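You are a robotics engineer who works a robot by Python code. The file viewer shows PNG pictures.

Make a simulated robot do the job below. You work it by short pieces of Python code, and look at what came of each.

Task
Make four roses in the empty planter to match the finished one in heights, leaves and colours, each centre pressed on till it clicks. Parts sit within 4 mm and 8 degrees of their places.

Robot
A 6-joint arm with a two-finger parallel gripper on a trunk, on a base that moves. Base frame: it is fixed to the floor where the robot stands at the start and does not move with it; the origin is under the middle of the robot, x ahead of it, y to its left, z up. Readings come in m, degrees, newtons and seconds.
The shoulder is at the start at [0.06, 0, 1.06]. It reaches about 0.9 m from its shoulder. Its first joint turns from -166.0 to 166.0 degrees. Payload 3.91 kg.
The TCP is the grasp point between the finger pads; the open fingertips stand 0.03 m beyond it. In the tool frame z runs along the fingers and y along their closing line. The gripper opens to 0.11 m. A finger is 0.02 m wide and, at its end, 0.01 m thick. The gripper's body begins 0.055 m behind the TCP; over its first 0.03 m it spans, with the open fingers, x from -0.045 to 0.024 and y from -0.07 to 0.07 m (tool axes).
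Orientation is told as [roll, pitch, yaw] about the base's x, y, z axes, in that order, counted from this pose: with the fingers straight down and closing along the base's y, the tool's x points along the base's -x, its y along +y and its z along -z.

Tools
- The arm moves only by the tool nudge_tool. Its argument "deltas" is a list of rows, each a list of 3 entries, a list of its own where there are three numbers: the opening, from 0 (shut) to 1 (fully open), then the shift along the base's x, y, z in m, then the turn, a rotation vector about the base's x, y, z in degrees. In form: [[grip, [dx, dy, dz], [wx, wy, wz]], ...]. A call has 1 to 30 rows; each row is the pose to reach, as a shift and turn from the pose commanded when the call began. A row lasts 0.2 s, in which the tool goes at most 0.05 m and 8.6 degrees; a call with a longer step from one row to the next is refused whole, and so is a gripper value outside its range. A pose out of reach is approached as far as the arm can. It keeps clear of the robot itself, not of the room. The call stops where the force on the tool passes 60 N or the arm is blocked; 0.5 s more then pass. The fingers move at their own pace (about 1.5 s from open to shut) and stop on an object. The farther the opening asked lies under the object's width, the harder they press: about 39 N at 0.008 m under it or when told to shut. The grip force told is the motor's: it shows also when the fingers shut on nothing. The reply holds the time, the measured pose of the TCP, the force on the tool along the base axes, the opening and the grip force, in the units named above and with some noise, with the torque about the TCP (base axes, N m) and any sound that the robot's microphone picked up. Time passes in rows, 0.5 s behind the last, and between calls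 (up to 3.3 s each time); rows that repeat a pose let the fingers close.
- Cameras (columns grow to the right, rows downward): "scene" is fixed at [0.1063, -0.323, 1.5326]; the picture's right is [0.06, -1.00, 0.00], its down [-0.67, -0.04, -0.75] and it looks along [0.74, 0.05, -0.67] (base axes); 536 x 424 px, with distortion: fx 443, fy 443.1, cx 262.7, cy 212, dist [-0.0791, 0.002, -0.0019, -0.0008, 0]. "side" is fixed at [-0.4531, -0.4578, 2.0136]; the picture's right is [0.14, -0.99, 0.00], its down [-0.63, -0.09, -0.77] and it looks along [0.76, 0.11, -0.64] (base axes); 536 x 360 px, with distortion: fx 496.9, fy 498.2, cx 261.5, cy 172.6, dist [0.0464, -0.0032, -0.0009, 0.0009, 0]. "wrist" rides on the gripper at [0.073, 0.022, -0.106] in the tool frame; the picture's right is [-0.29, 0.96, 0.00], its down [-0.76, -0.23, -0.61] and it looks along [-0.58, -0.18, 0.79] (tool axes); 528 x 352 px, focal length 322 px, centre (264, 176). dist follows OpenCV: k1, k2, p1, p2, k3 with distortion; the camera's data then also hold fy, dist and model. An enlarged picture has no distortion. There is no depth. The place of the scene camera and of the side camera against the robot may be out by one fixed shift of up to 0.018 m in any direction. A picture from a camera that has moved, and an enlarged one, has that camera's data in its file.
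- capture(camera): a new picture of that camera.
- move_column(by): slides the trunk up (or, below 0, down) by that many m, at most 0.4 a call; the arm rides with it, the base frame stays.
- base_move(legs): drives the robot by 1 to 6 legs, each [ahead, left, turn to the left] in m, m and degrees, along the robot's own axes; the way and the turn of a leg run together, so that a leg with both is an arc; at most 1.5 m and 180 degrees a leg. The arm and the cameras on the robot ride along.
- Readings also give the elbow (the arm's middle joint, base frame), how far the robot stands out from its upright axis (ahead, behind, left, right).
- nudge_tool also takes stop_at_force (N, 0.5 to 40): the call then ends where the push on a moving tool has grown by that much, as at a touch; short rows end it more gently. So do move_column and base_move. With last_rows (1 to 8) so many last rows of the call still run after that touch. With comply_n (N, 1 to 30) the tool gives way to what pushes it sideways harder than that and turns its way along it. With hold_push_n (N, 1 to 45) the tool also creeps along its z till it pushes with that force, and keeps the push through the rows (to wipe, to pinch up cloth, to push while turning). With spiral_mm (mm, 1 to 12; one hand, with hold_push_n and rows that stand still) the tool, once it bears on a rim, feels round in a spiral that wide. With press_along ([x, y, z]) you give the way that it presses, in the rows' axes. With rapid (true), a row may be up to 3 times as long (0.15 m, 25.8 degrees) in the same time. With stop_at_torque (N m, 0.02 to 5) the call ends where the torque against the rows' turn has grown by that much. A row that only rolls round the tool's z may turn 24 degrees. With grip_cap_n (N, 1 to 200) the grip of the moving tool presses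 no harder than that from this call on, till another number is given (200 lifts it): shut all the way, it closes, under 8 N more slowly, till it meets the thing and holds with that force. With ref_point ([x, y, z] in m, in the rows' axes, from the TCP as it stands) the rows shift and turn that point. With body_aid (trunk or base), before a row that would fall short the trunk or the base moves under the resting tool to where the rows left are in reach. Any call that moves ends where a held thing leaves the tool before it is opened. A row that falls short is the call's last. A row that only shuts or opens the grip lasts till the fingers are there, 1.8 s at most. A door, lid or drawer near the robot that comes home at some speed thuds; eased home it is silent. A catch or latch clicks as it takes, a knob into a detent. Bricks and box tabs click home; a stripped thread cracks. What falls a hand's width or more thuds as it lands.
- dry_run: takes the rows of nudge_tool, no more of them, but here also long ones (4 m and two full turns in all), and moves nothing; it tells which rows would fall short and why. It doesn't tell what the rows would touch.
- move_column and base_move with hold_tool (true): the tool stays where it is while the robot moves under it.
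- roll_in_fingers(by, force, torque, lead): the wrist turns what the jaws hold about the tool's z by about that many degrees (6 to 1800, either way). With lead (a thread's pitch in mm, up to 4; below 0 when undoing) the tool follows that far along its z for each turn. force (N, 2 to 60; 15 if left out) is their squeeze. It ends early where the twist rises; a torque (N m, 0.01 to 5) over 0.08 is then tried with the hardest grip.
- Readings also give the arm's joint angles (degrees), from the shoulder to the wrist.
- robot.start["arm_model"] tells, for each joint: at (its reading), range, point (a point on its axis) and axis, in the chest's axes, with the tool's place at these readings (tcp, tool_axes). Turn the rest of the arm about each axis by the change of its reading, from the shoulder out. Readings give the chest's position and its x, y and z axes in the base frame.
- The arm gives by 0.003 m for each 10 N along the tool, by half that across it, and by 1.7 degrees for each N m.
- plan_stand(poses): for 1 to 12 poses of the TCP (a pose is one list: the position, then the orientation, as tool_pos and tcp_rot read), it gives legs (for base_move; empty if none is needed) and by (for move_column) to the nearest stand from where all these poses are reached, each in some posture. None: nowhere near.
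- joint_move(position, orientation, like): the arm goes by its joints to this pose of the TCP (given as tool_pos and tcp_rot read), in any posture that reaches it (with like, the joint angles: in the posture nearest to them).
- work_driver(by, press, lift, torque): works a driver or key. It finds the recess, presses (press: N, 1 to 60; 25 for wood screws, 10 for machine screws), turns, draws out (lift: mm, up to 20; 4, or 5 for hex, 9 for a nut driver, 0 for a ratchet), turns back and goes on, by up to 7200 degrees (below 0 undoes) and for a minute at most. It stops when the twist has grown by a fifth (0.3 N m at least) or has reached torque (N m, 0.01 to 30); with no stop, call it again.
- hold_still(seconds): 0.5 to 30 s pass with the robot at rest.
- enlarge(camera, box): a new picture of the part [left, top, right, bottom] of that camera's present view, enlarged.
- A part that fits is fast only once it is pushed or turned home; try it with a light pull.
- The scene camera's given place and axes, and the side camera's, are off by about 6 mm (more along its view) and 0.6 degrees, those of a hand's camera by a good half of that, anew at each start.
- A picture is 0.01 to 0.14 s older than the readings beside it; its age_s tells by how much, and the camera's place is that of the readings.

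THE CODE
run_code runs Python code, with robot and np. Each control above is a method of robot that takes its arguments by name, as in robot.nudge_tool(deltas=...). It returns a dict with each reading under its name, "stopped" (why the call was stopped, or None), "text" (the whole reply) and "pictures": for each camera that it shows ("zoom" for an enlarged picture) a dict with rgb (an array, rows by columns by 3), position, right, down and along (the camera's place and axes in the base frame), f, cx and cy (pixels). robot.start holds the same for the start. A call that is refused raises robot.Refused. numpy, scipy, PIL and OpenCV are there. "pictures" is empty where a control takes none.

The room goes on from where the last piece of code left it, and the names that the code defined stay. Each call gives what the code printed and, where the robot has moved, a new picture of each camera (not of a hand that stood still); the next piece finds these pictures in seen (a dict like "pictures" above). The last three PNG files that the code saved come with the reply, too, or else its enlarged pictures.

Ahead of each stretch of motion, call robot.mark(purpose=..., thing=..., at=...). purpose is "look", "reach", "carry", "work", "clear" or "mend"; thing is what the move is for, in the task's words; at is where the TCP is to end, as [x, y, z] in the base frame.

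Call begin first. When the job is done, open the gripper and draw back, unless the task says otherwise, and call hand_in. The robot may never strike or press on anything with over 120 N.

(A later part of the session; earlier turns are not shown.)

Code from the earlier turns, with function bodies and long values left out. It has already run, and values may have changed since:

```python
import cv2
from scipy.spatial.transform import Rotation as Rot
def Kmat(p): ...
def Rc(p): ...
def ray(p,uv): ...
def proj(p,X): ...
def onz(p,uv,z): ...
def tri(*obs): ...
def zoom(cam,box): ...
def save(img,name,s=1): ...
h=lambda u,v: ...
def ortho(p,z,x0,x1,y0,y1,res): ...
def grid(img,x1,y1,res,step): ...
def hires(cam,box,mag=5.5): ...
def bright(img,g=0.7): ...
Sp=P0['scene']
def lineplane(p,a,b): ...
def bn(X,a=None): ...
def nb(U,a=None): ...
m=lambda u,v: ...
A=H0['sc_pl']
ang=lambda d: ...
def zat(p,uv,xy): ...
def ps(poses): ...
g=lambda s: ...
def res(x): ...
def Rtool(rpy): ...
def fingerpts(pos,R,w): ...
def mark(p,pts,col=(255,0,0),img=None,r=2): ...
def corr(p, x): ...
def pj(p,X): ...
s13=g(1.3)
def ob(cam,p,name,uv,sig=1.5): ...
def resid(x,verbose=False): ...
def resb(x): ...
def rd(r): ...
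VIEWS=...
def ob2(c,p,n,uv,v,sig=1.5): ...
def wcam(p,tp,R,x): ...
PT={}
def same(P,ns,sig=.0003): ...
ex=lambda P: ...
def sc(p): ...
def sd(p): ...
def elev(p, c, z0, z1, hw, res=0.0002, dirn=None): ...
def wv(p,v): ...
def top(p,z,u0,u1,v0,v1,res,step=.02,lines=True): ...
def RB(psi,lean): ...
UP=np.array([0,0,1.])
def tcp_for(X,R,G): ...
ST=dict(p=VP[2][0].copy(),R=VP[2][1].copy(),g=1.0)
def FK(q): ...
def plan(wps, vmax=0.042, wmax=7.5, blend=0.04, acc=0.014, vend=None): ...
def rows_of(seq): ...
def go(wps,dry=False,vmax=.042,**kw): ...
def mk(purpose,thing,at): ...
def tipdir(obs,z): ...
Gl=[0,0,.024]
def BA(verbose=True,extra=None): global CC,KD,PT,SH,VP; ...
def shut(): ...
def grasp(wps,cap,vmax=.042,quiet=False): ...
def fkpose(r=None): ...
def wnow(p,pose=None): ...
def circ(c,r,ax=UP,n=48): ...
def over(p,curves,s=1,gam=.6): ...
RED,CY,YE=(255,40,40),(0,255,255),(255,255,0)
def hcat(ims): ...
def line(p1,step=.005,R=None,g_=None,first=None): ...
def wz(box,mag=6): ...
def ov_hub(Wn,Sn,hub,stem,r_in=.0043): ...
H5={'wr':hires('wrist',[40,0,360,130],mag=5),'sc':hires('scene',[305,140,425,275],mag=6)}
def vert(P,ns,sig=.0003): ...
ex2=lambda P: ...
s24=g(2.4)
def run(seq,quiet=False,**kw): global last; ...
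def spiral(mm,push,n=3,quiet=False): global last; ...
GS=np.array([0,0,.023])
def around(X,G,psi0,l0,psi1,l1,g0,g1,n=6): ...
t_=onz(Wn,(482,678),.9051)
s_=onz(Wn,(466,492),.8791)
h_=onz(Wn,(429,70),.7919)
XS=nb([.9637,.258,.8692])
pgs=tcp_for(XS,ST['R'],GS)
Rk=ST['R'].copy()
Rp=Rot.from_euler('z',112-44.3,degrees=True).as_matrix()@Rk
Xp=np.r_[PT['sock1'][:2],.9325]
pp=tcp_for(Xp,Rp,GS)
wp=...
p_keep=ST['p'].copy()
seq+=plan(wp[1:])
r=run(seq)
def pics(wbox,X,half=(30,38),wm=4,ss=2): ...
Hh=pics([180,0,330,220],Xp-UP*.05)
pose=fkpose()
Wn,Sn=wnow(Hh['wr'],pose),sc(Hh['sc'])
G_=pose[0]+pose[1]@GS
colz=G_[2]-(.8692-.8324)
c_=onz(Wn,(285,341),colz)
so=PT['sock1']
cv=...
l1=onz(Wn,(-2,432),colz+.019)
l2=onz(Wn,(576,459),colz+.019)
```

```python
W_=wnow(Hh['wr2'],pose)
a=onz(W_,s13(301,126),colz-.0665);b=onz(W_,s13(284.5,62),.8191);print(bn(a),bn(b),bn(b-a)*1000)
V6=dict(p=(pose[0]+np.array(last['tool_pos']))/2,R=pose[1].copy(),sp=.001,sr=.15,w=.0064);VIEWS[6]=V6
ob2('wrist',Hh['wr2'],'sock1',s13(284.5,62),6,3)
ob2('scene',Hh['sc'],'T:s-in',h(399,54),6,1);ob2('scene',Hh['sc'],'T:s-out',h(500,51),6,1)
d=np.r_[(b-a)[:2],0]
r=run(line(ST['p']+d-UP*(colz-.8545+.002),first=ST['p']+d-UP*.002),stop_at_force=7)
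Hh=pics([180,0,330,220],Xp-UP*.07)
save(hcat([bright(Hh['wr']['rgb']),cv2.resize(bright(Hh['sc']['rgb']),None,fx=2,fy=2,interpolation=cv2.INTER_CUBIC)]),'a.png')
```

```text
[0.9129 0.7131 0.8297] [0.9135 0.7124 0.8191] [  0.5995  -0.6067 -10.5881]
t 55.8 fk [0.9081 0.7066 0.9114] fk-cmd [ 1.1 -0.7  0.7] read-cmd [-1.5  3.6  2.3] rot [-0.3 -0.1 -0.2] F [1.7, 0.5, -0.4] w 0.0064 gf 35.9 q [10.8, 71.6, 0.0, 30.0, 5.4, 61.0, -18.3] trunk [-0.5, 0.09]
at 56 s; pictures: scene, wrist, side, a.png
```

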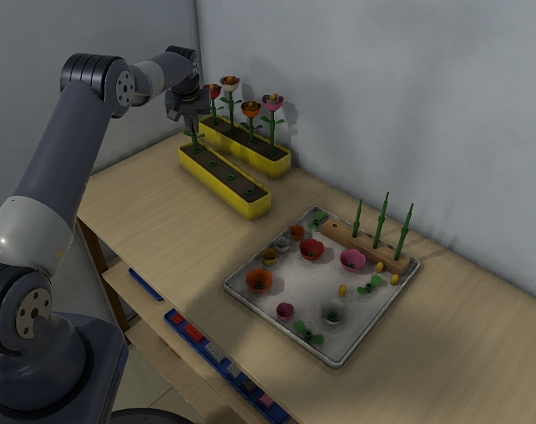

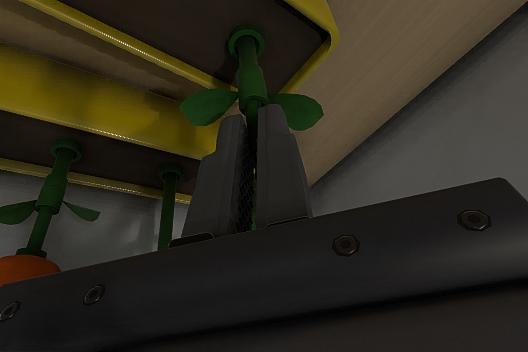

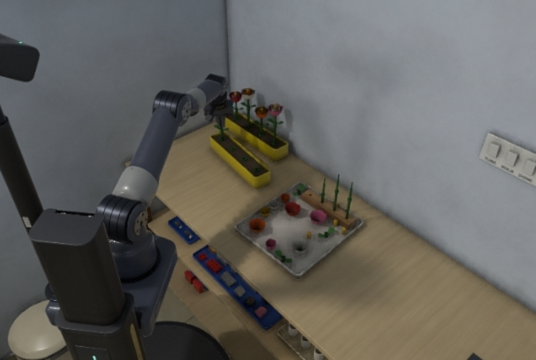

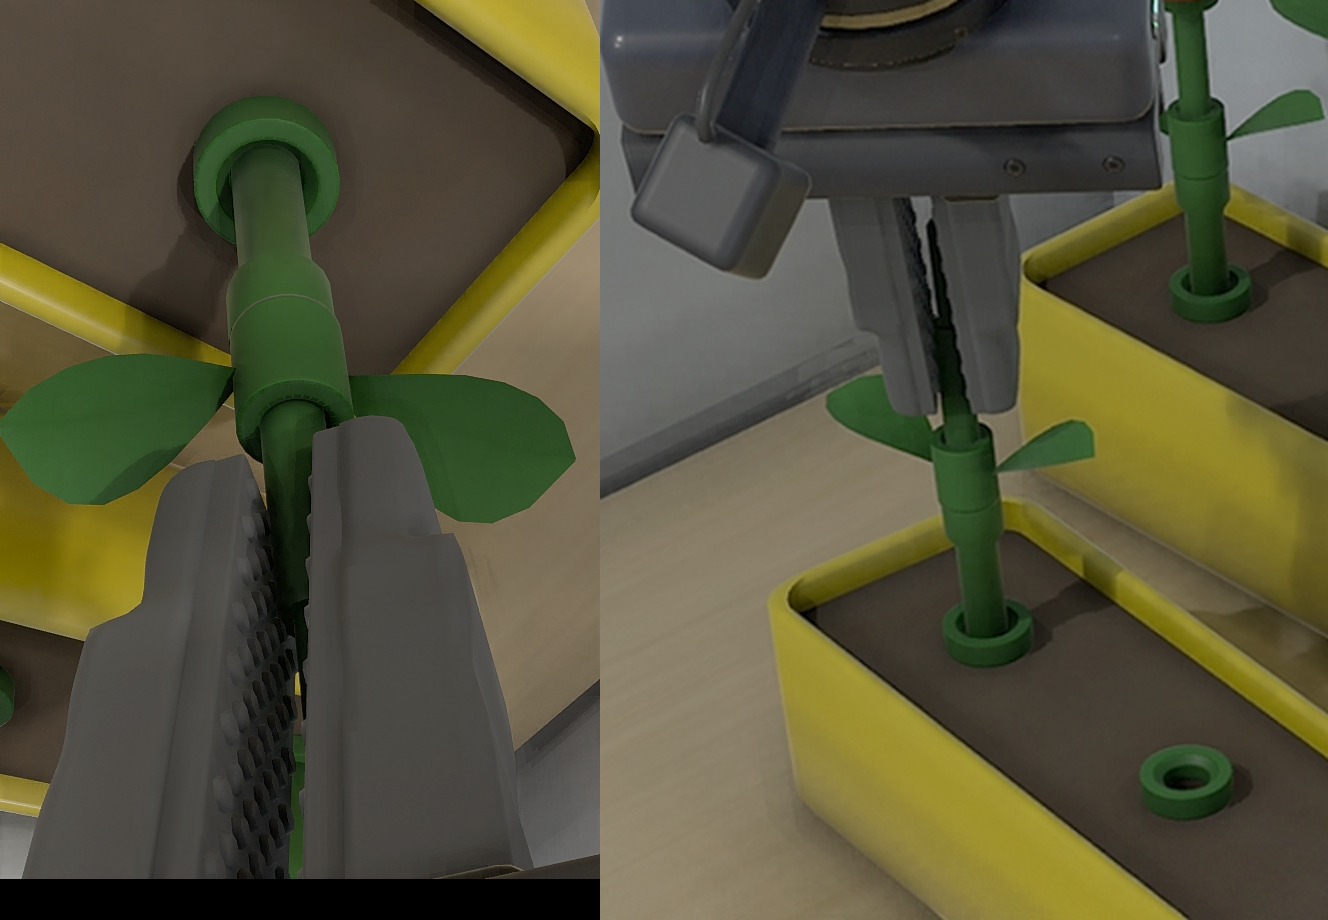

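```python
r=run(line(ST['p']-UP*.008,step=.002),stop_at_force=7)
Hh=pics([180,0,330,220],Xp-UP*.07)
Ac=sc(A);MS=[onz(Ac,m(*q),.8191) for q in [(349,450),(487,521),(635,599),(792,682)]]
save(hcat([elev(sc(Hh['sc']),PT['sock1'],.80,.92,.04,res=.00015),elev(Ac,MS[0],.80,.92,.04,res=.00015)]),'a.png')
```

```text
STOPPED stopped in row 5: the force on the tool changed by as much as was asked; the commanded pose now lies on the row's line, as far along as the tool got
t 57.4 fk [0.9084 0.7071 0.9102] fk-cmd [ 1.4 -0.2  0. ] read-cmd [-0.3  1.6 -2.5] rot [-0.2 -0.2 -0.2] F [0.4, 0.2, 0.7] w 0.0064 gf 35.9 q [10.8, 71.8, 0.0, 29.8, 5.5, 61.0, -18.3] trunk [-0.5, 0.09]
at 57 s; pictures: scene, wrist, side, a.png
```

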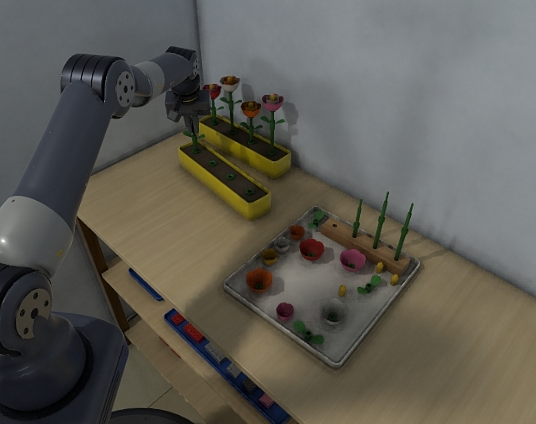

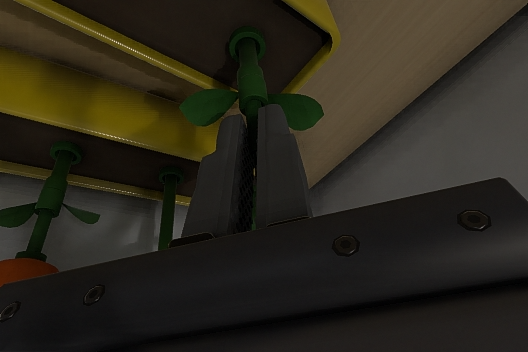

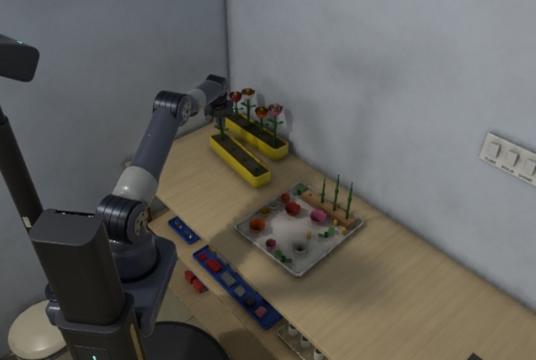

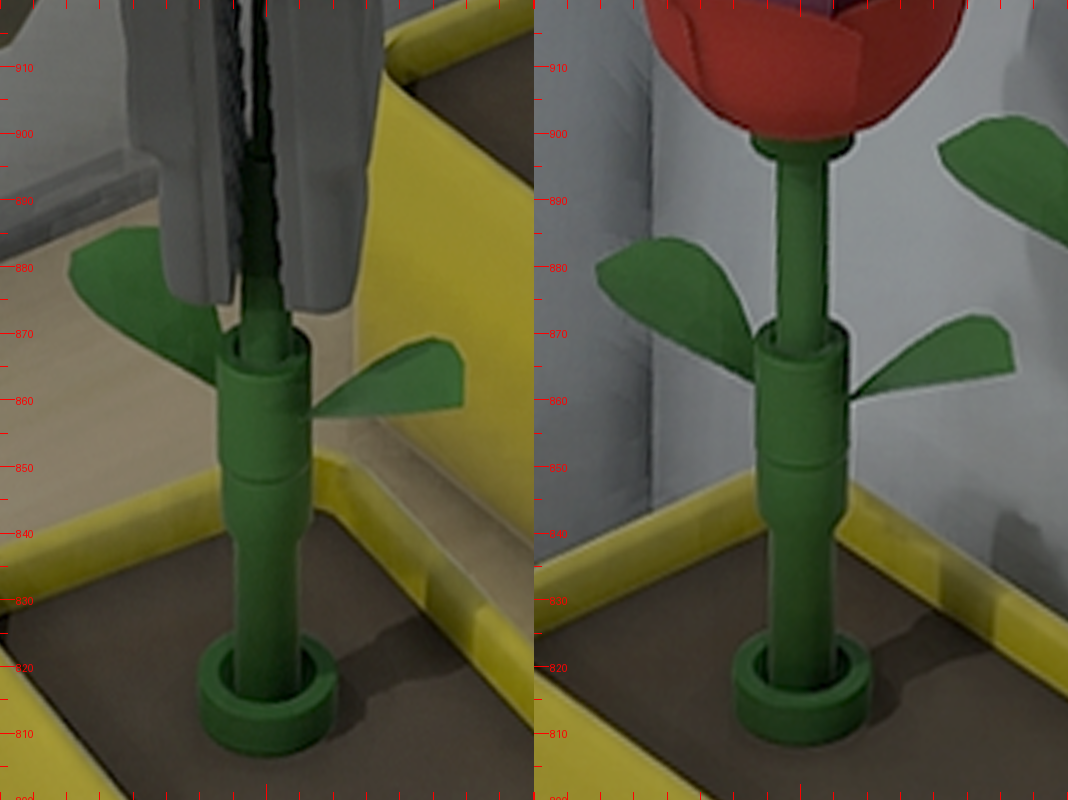

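```python
def opn(g_): return run([(ST['p'].copy(),ST['R'].copy(),g_)],quiet=True)
mk('clear','first short stem',ST['p']+UP*.06)
opn(.26)
aC=-11.;Rg=RB(aC,15);XC=PT['leafC'].copy();print(bn(XC))
pg=tcp_for(XC-UP*.0045,Rg,Gl)
p1=ST['p']+UP*.065+nb([-.02,-.02,0])
mk('reach','leaves for the second rose',pg)
wp=[(p1,ST['R'].copy(),.26,.03),(pg+UP*.16+nb([-.02,.10,0]),Rg,.24,.12),(pg+UP*.06,Rg,.24,.035),(pg,Rg,.24)]
r=grasp(wp,20)
assert .011<r['width']<.016
VG=fkpose();HELD=Rg.T@(XC-pg)
Ri=RB(30,15);S3=np.r_[PT['hole3'][:2],.9566]
pi_=tcp_for(S3+UP*(.016+.004),Ri,HELD)
mk('carry','leaves onto the first tall stem',pi_-UP*.076)
wp=[(pg+UP*.05,Rg,0,.02),(np.r_[(pg+nb([.01,.035,0]))[:2],pi_[2]+.02],RB(20,15),0,.05),(pi_+UP*.016,Ri,0,.014),(pi_,Ri,0)]
r=go(wp)
Hh=pics([200,20,320,180],S3-UP*.02,wm=6)
pose=fkpose();Wn,Sn=wnow(Hh['wr'],pose),sc(Hh['sc'])
def leafov(X,shz):
    hub=pose[0]+pose[1]@HELD;sh=np.r_[X[:2],shz]
    return [(circ(hub,.007),RED),(circ(hub,.0043),RED),(circ(sh,.004),CY),(circ(sh-UP*.0467,.007),CY),(sh+UP*.026,CY)]
cv=leafov(S3,.9306);save(hcat([over(Wn,cv,1,.5),over(Sn,cv,2)]),'a.png')
```

```text
[0.8784 0.0987 0.7798]
t 64.2 fk [0.871  0.0993 0.7981] fk-cmd [-1.3 -0.6 -0.4] read-cmd [-0.3 -0.  -0.8] rot [-0.   0.1 -0.3] F [-0.6, 0.2, 0.9] w 0.0135 gf 18.8 q [63.7, 67.3, 0.0, 61.0, 4.7, 37.1, -14.8] trunk [-0.5, 0.09]
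['mean force: [-0.1, -0.25, 0.44]']
t 66.9 fk [0.9628 0.1462 0.9942] fk-cmd [-2.3  0.4 -1.1] read-cmd [-2.4  1.8 -1.9] rot [-0.3  0.3 -0.2] F [-0.6, 0.5, 0.2] w 0.0135 gf 19.1 q [59.5, 66.5, 0.0, 25.2, 11.0, 78.3, -49.6] trunk [-0.5, 0.09]
at 67 s; pictures: scene, wrist, side, a.png
```

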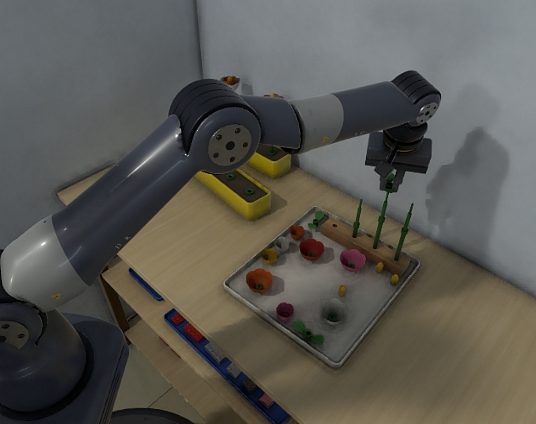

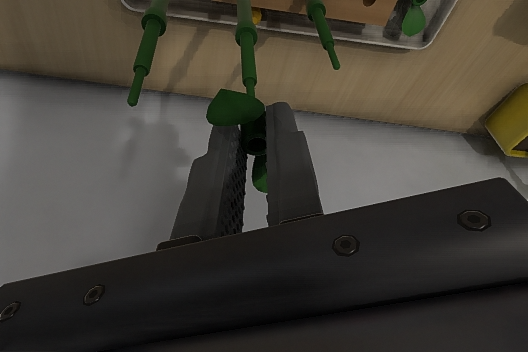

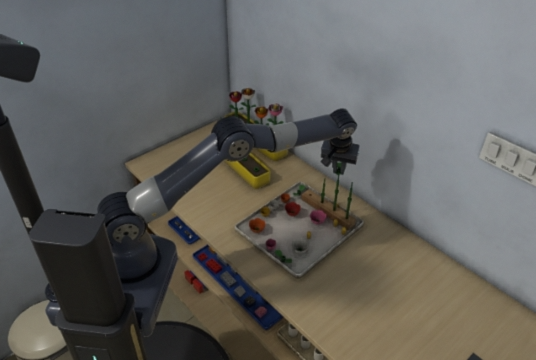

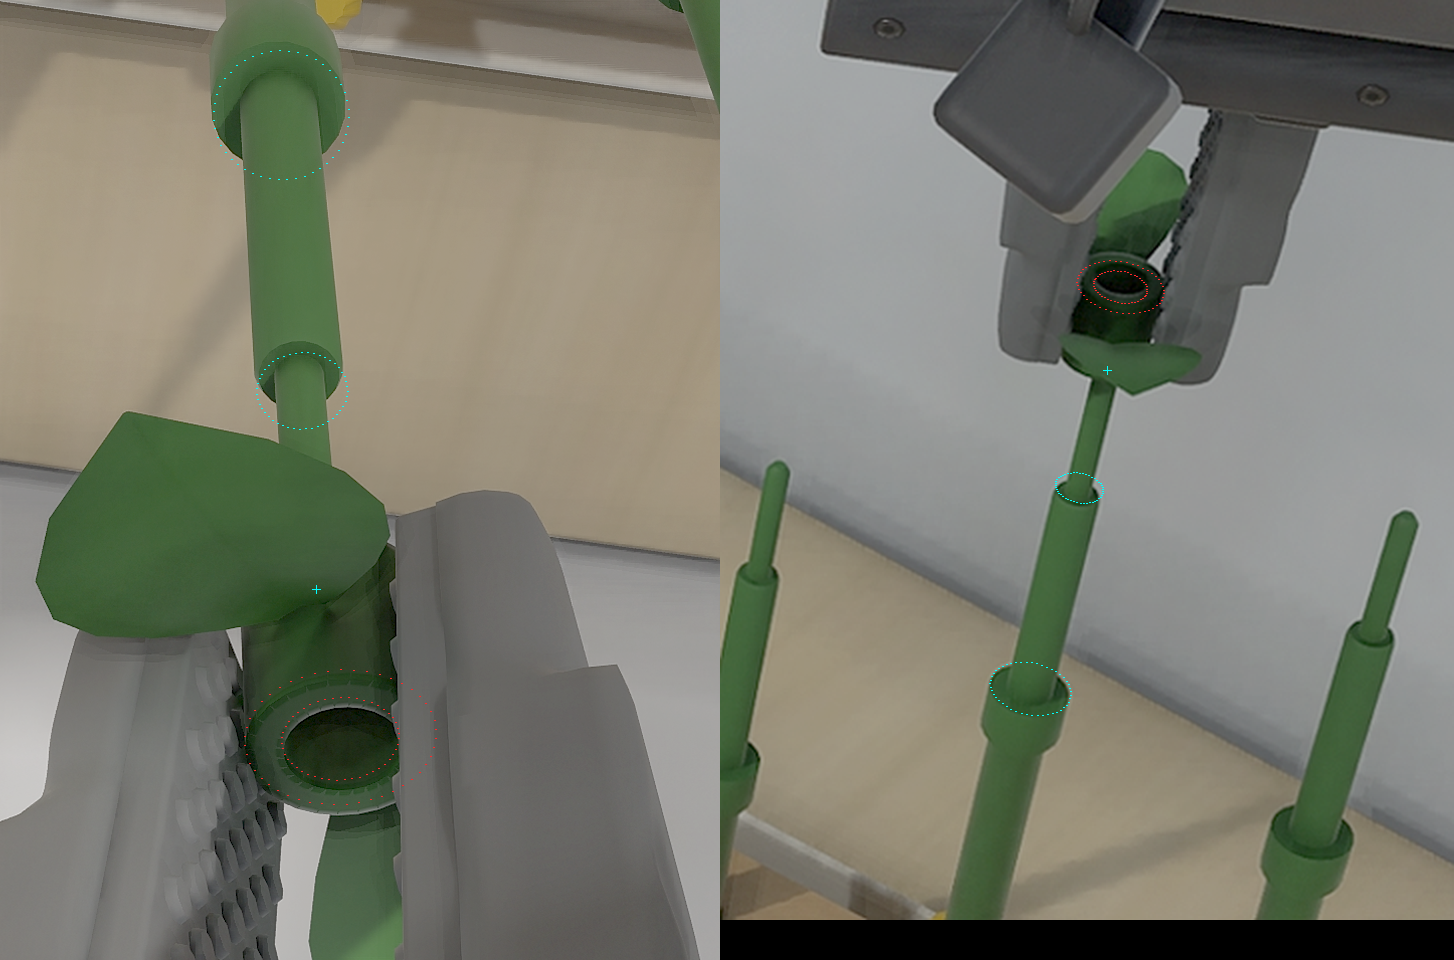

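```python
print([round(zat(Sn,h(q[0]-720,q[1]),PT[n]),4) for q,n in [((1077,491),'hole3'),((1030,689),'hole3'),((1370,635),'hole4'),((1310,832),'hole4')]])
HELD=VG[1].T@(XC-VG[0]);hubz=(pose[0]+pose[1]@HELD)[2];SHZ=.9291
a=onz(Wn,(341,746),hubz);b=onz(Wn,(298,380),SHZ);print(bn(a),bn(b),bn(b-a)*1000)
HELD=pose[1].T@(a-pose[0]);print(HELD)
d=np.r_[(b-a)[:2],0]
seq=line(ST['p']+d-UP*(hubz-(SHZ+.016+.003)),step=.006,first=ST['p']+d*.8-UP*.002);seq[-1:]=[(seq[-1][0]+UP*.002,)+seq[-1][1:],seq[-1]]
r=run(seq,stop_at_force=4)
def pinview():
    global pose,Wn,Hh
    Hh={'wr':wz([228,110,290,180])};pose=fkpose();Wn=wnow(Hh['wr'],pose);hub=pose[0]+pose[1]@HELD;print('hub',bn(hub))
    tz=SHZ+.026
    cv=[(circ(hub,.007),RED),(circ(hub,.0043),RED),(circ(np.r_[hub[:2],tz-.002],.0022),CY),(circ(np.r_[hub[:2],tz],.0012),YE)]
    save(over(Wn,cv,2.4,gam=.45),'a.png')
pinview()
```

```text
[np.float64(0.9298), np.float64(0.8837), np.float64(0.9292), np.float64(0.8834)]
[0.9684 0.1492 0.9759] [0.9704 0.1486 0.9291] [  1.9613  -0.6627 -46.8236]
[-0.0015 -0.      0.0193]
t 68.7 fk [0.9659 0.1454 0.9661] fk-cmd [-1.1  0.3 -1.4] read-cmd [ 0.6  1.4 -2.7] rot [-0.3  0.2 -0.3] F [0.4, 0.3, 0.7] w 0.0135 gf 18.9 q [59.5, 68.4, 0.0, 26.3, 11.2, 75.3, -50.1] trunk [-0.5, 0.09]
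hub [0.9715 0.1484 0.9478]
at 69 s; pictures: scene, wrist, side, a.png
```

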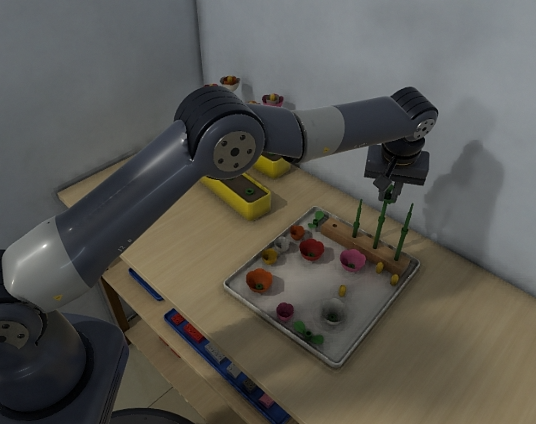

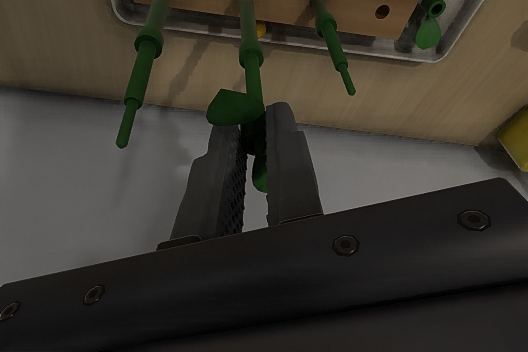

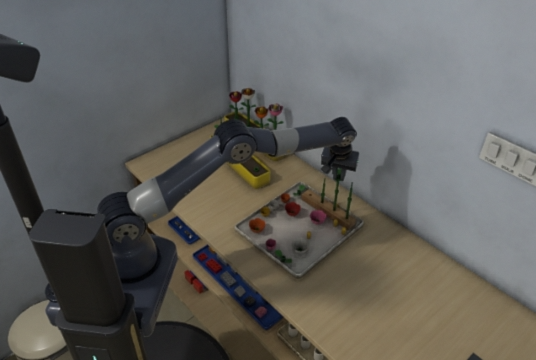

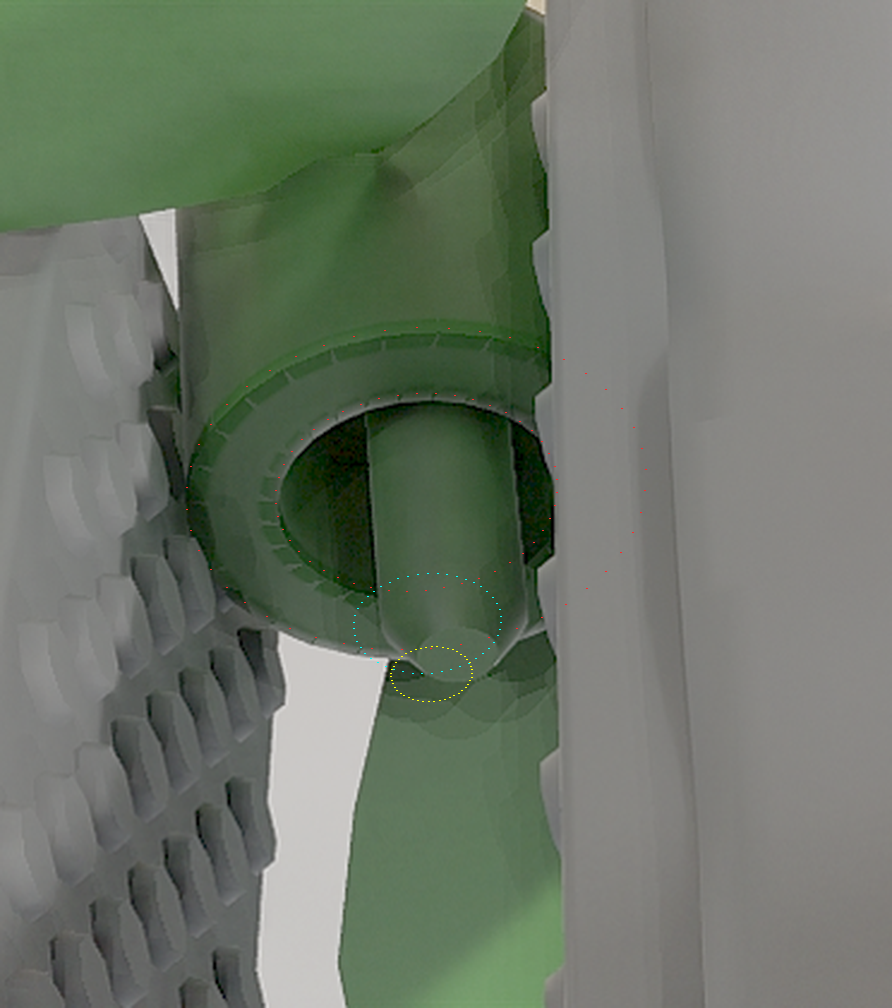

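```python
hub=pose[0]+pose[1]@HELD
b=onz(Wn,s24(457,654),SHZ+.026);d=np.r_[(b-hub)[:2],0];print(bn(d)*1000)
tgt=ST['p']+d-UP*(hub[2]-(SHZ-.0467+.016+.0003))
seq=[(ST['p']+d,ST['R'],0)]+line(ST['p']+d-UP*.006,step=.002,first=ST['p']+d-UP*.001)+line(tgt,first=ST['p']+d-UP*.009)
mk('work','leaves onto the first tall stem',tgt)
r=run(seq,stop_at_force=6)
pinview()
```

```text
[-0.9846  0.5605  0.    ]
t 72.1 fk [0.9654 0.1466 0.9184] fk-cmd [-0.6  0.9 -0. ] read-cmd [ 0.8  2.9 -0.1] rot [-0.4  0.2 -0.3] F [0.1, 0.1, 0.6] w 0.0135 gf 19.1 q [59.4, 70.8, 0.0, 29.8, 11.5, 69.4, -51.3] trunk [-0.5, 0.09]
hub [0.9711 0.1496 0.9001]
at 72 s; pictures: scene, wrist, side, a.png
```

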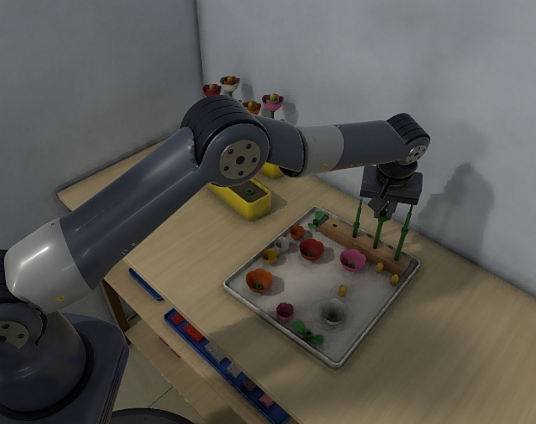

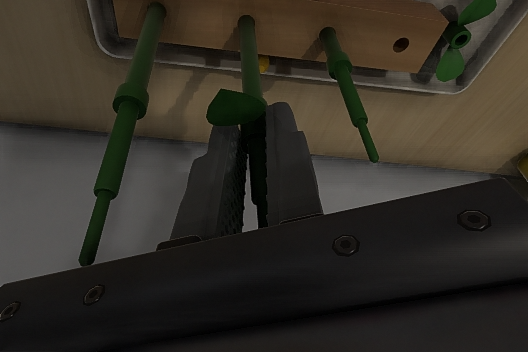

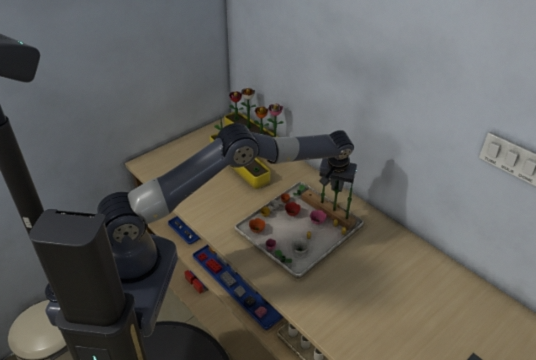

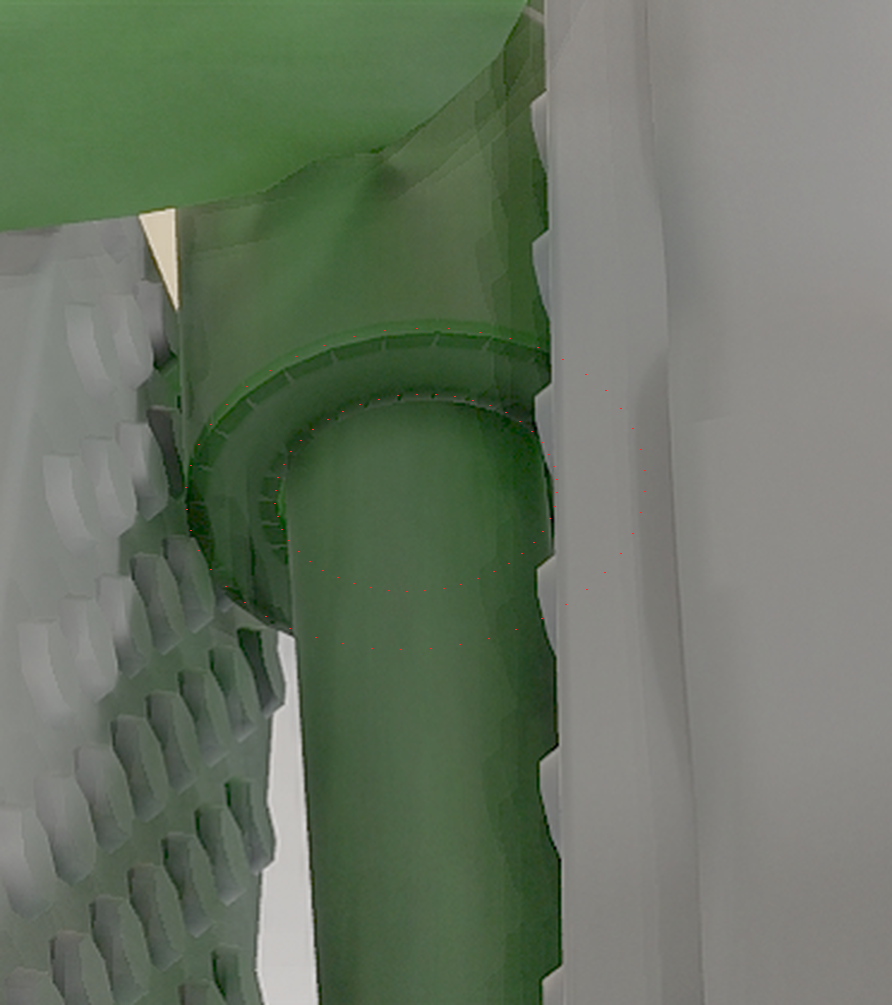

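```python
hub=pose[0]+pose[1]@HELD
nt=onz(wnow(hires('wrist',[200,20,320,180],mag=6),pose),(127,411),hub[2]+.003);aL=ang(bn(hub-nt));print('leaf dir',aL,np.linalg.norm((hub-nt)[:2]))
def regrip(XS,psi0,l0,psi1,l1,thing):
    mk('clear','leaves on the '+thing,ST['p']+UP*.022);opn(.26)
    Rs_=RB(psi1,l1);pgs=tcp_for(XS,Rs_,GS);mk('reach',thing,pgs)
    wp=[(tcp_for(XS+UP*.002,RB(psi0,l0),GS),RB(psi0,l0),.26,0)]+around(XS+UP*.001,GS,psi0,l0,psi1,l1,.26,.22)
    wp[-1]=(pgs,Rs_,.22);r=grasp(wp,35);assert .004<r['width']<.010
    return pgs,Rs_
def drawout(wp):
    p0=ST['p'].copy();seq=line(p0+UP*.006,step=.003)+line(p0+UP*.036,step=.01,first=p0+UP*.012)
    ST['p']=seq[-1][0].copy();seq+=plan(wp);ST['p']=p0
    return run(seq)
XS=np.r_[(S3-(pose[0]-ST['p'])*.5)[:2],.9197]
pgs,Rk=regrip(XS,30,15,-32,18,'first tall stem');VG=fkpose()
Rp=Rot.from_euler('z',112-aL,degrees=True).as_matrix()@Rk
Xp=np.r_[PT['sock2'][:2],.9325+.0505-.002];pp=tcp_for(Xp+nb([.001,-.002,0]),Rp,GS)
mk('carry','first tall stem with its leaves',pp-UP*.043)
r=drawout([(pgs+UP*.07+nb([-.005,0,0]),Rk,0,.02),(pgs+UP*.085+nb([-.07,.02,0]),RB(-20,18),0,.04),(pp+UP*.025+nb([-.01,-.05,0]),Rp,0,.03),(pp+UP*.015,Rp,0,.012),(pp,Rp,0)])
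def stemview(X):
    global Hh,pose,Wn,Sn
    Hh=pics([170,0,340,140],X,half=(30,42),wm=5);pose=fkpose();Wn,Sn=wnow(Hh['wr'],pose),sc(Hh['sc'])
    save(hcat([bright(Hh['wr']['rgb'],.6),cv2.resize(bright(Hh['sc']['rgb']),None,fx=2,fy=2,interpolation=cv2.INTER_CUBIC)]),'a.png')
stemview(Xp-UP*.085)
```

```text
leaf dir 34.11985675743799 0.034482251977358276
t 76.5 fk [0.9634 0.1522 0.9398] fk-cmd [-1.3  0.  -1.7] read-cmd [ 0.2  0.5 -2.3] rot [-0.1  0.1 -0.2] F [-0.2, -0.3, 0.0] w 0.0064 gf 36.1 q [54.1, 64.0, 0.0, 40.2, -6.9, 58.9, 21.8] trunk [-0.5, 0.09]
['mean force: [0.23, -0.14, -0.04]']
t 82.6 fk [0.9006 0.6268 1.0027] fk-cmd [ 0.1  0.4 -0.1] read-cmd [-1.   1.4 -1.5] rot [-0.3 -0.1 -0.1] F [-0.3, -0.5, -0.1] w 0.0064 gf 36.0 q [16.8, 57.1, 0.0, 42.4, 7.0, 63.7, -23.8] trunk [-0.5, 0.09]
at 83 s; pictures: scene, wrist, side, a.png
```

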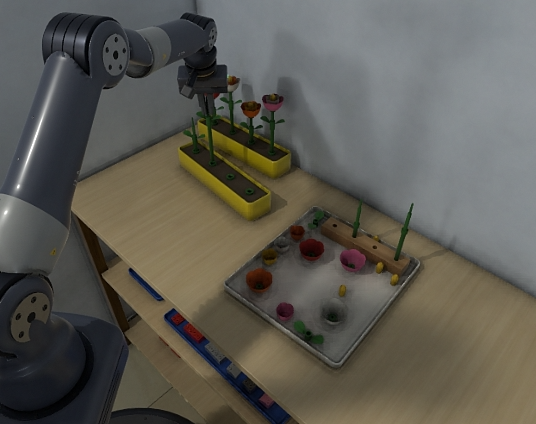

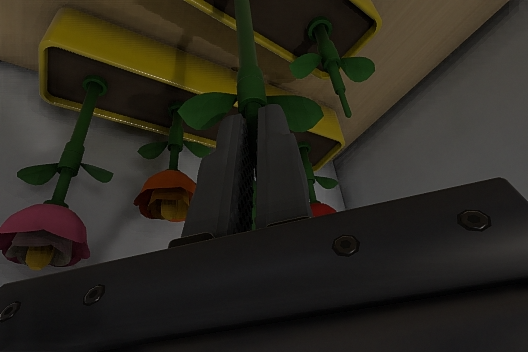

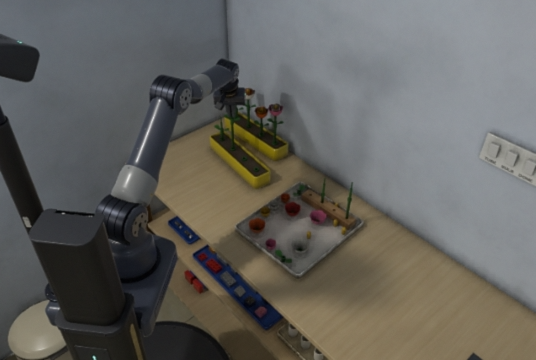

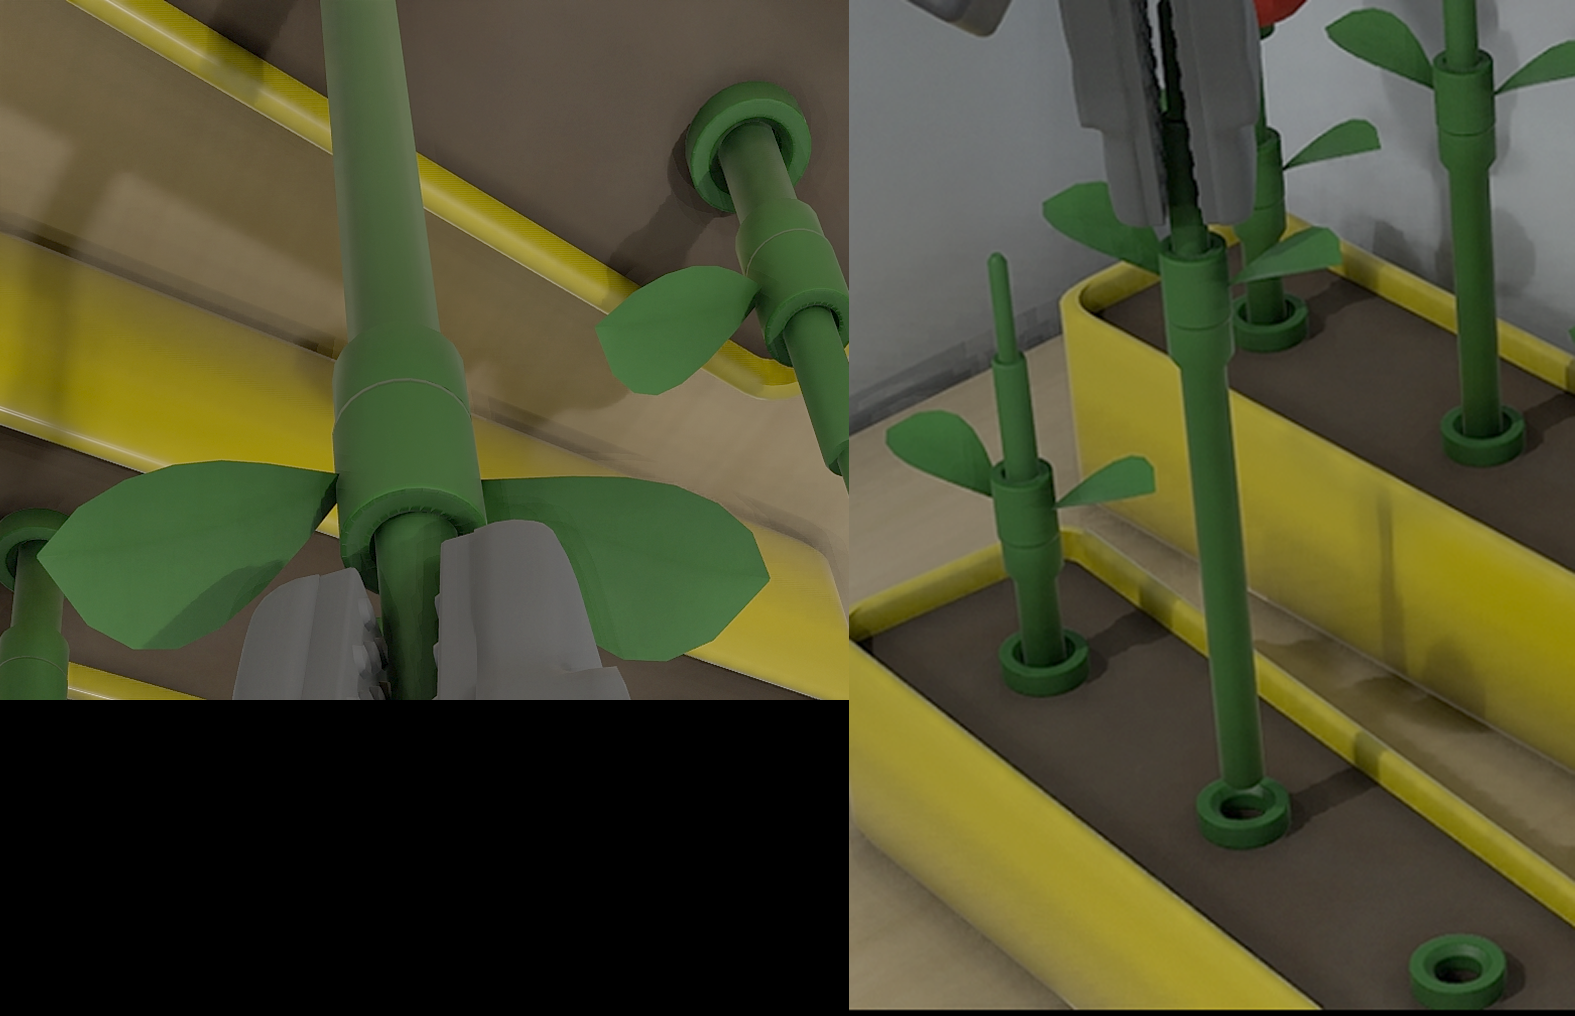

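```python
sp=lambda u,v,off=850:h(u-off,v)
G_=pose[0]+pose[1]@GS;colz=G_[2]-((VG[0]+VG[1]@GS)[2]-.8830);print('G',bn(G_),'colz',colz)
c_=onz(Wn,(402,437),colz);print('collar wrist',bn(c_),'scene',bn(onz(Sn,sp(1198,317),colz)))
l1=onz(Wn,(37,555),colz+.019);l2=onz(Wn,(770,578),colz+.019);print('leaves',ang(bn(l2-l1)),np.linalg.norm(l2-l1),bn((l1+l2)/2))
print('sock1 wrist',bn(onz(Wn,(749,157),.8191)),'scene',bn(onz(Sn,sp(1044,652),.8191)),bn(PT['sock1']))
so=onz(Sn,sp(1243,804),.8191);print('sock2',bn(so),bn(PT['sock2']))
for L in(.1165,.1175):
    f_=onz(Sn,sp(1243,779),colz-L);print(L,bn(f_),bn(so-f_)*1000)
n1,o1=lineplane(Wn,(360,0),(392,320));n2,o2=lineplane(Sn,sp(1204,380),sp(1243,770));ax=np.cross(n1,n2);ax/=ax[2];print('axis',bn(ax))
```

```text
G [0.9057 0.6319 0.9809] colz 0.9459115938268318
collar wrist [0.9066 0.632  0.9459] scene [0.9023 0.6306 0.9459]
leaves 112.45258490324557 0.07006103667171916 [0.9064 0.6321 0.9649]
sock1 wrist [0.9151 0.7139 0.8191] scene [0.9111 0.7128 0.8191] [0.9113 0.7131 0.8191]
sock2 [0.9038 0.6329 0.8191] [0.9045 0.6336 0.8191]
0.1165 [0.9012 0.6286 0.8294] [  2.6108   4.2621 -10.3116]
0.1175 [0.902  0.6297 0.8284] [ 1.74    3.1304 -9.3116]
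axis [-0.0099 -0.0055  1.    ]
at 83 s; pictures: none, as the robot has not moved
```

```python
def stemdown(d,colz,ztarget):
    p1=ST['p']+d-UP*(colz-ztarget-.003)
    seq=line(p1,first=ST['p']+d-UP*.002)+line(p1-UP*.011,step=.002,first=p1-UP*.002)
    r=run(seq,stop_at_force=7);print('collar z',colz+fkpose()[0][2]-pose[0][2]);return r
r=stemdown(nb([.0009,.0015,0]),colz,.9025)
Hh=pics([180,0,330,220],Xp-UP*.10,half=(30,42))
save(hcat([elev(sc(Hh['sc']),PT['sock2'],.80,.95,.04,res=.00017),elev(Ac,MS[1],.80,.95,.04,res=.00017)]),'a.png')
```

```text
STOPPED stopped in row 14: the force on the tool changed by as much as was asked; the commanded pose now lies on the row's line, as far along as the tool got
t 86.0 fk [0.9018 0.6275 0.9578] fk-cmd [ 0.3 -0.4  0. ] read-cmd [-0.7  1.4 -0.8] rot [-0.2  0.1 -0.1] F [-0.1, 1.4, 0.2] w 0.0064 gf 35.7 q [16.8, 60.1, 0.0, 44.6, 7.4, 58.8, -24.5] trunk [-0.5, 0.09]
collar z 0.9009903534462262
at 86 s; pictures: scene, wrist, side, a.png
```

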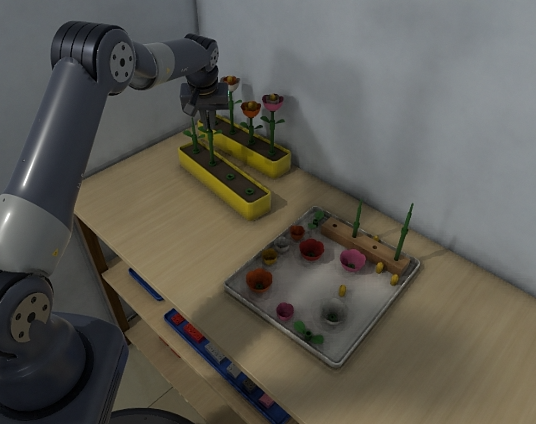

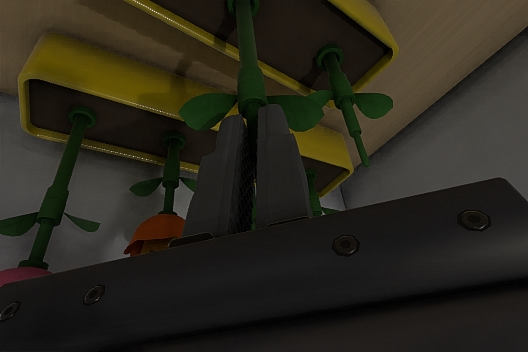

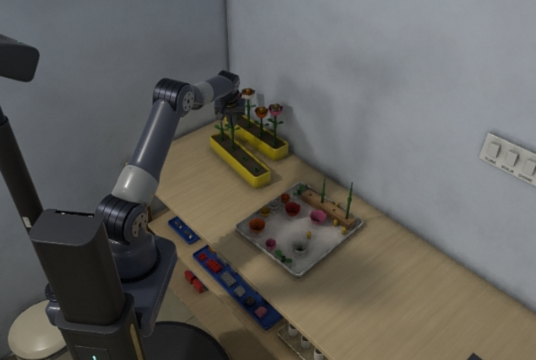

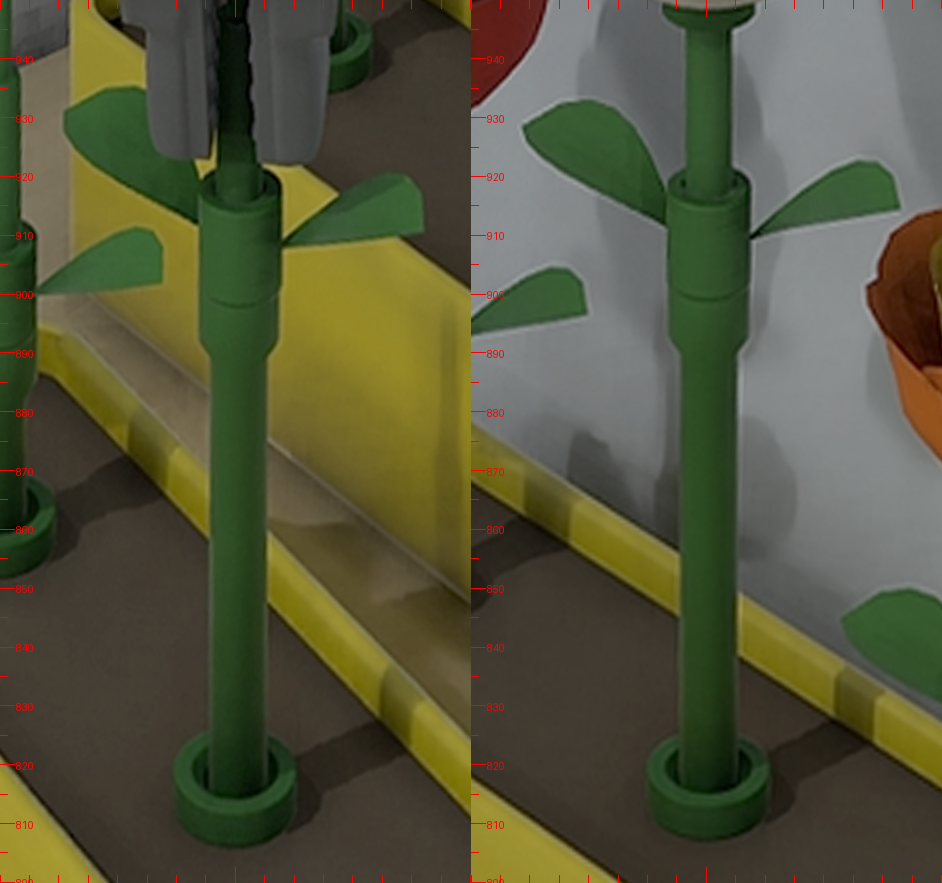

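```python
W5=wv(H5['wr'],5);XD=PT['leafD'].copy()
t1,t2=onz(W5,(1479,20),.7827),onz(W5,(1314,482),.7827);aD=ang(bn(t2-t1));print('leaf D',aD,np.linalg.norm(t2-t1),bn((t1+t2)/2))
mk('clear','first tall stem',ST['p']+UP*.06);opn(.26)
Rg=RB(aD-2,13);pg=tcp_for(XD-UP*.004+nb([.0005,0,0]),Rg,Gl)
p1=ST['p']+UP*.06+nb([-.025,-.025,0])
mk('reach','leaves for the third rose',pg)
wp=[(p1,ST['R'].copy(),.26,.03),(pg+UP*.15+nb([-.02,.04,0]),Rg,.19,.08),(pg+UP*.07,Rg,.19,.035),(pg+UP*.02,Rg,.19,0)]
seq=plan(wp);r=run(seq)
Hh=pics([200,20,320,180],XD,wm=6);pose=fkpose();Wn,Sn=wnow(Hh['wr'],pose),sc(Hh['sc'])
cv=[(circ(XD,.007),RED),(circ(XD,.0043),RED)]
save(hcat([over(Wn,cv,1,.5),over(Sn,cv,2)]),'a.png')
```

```text
leaf D 15.610225561058206 0.06988501493636101 [0.9569 0.3105 0.7827]
t 90.5 fk [0.9517 0.3079 0.8192] fk-cmd [-0.2 -1.3  0.1] read-cmd [-0.3  0.2  0.1] rot [-0.   0.2 -0. ] F [-0.4, 0.9, 0.2] w 0.021 gf 0.1 q [44.0, 70.9, 0.0, 47.9, 4.7, 48.9, -19.3] trunk [-0.5, 0.09]
at 91 s; pictures: scene, wrist, side, a.png
```

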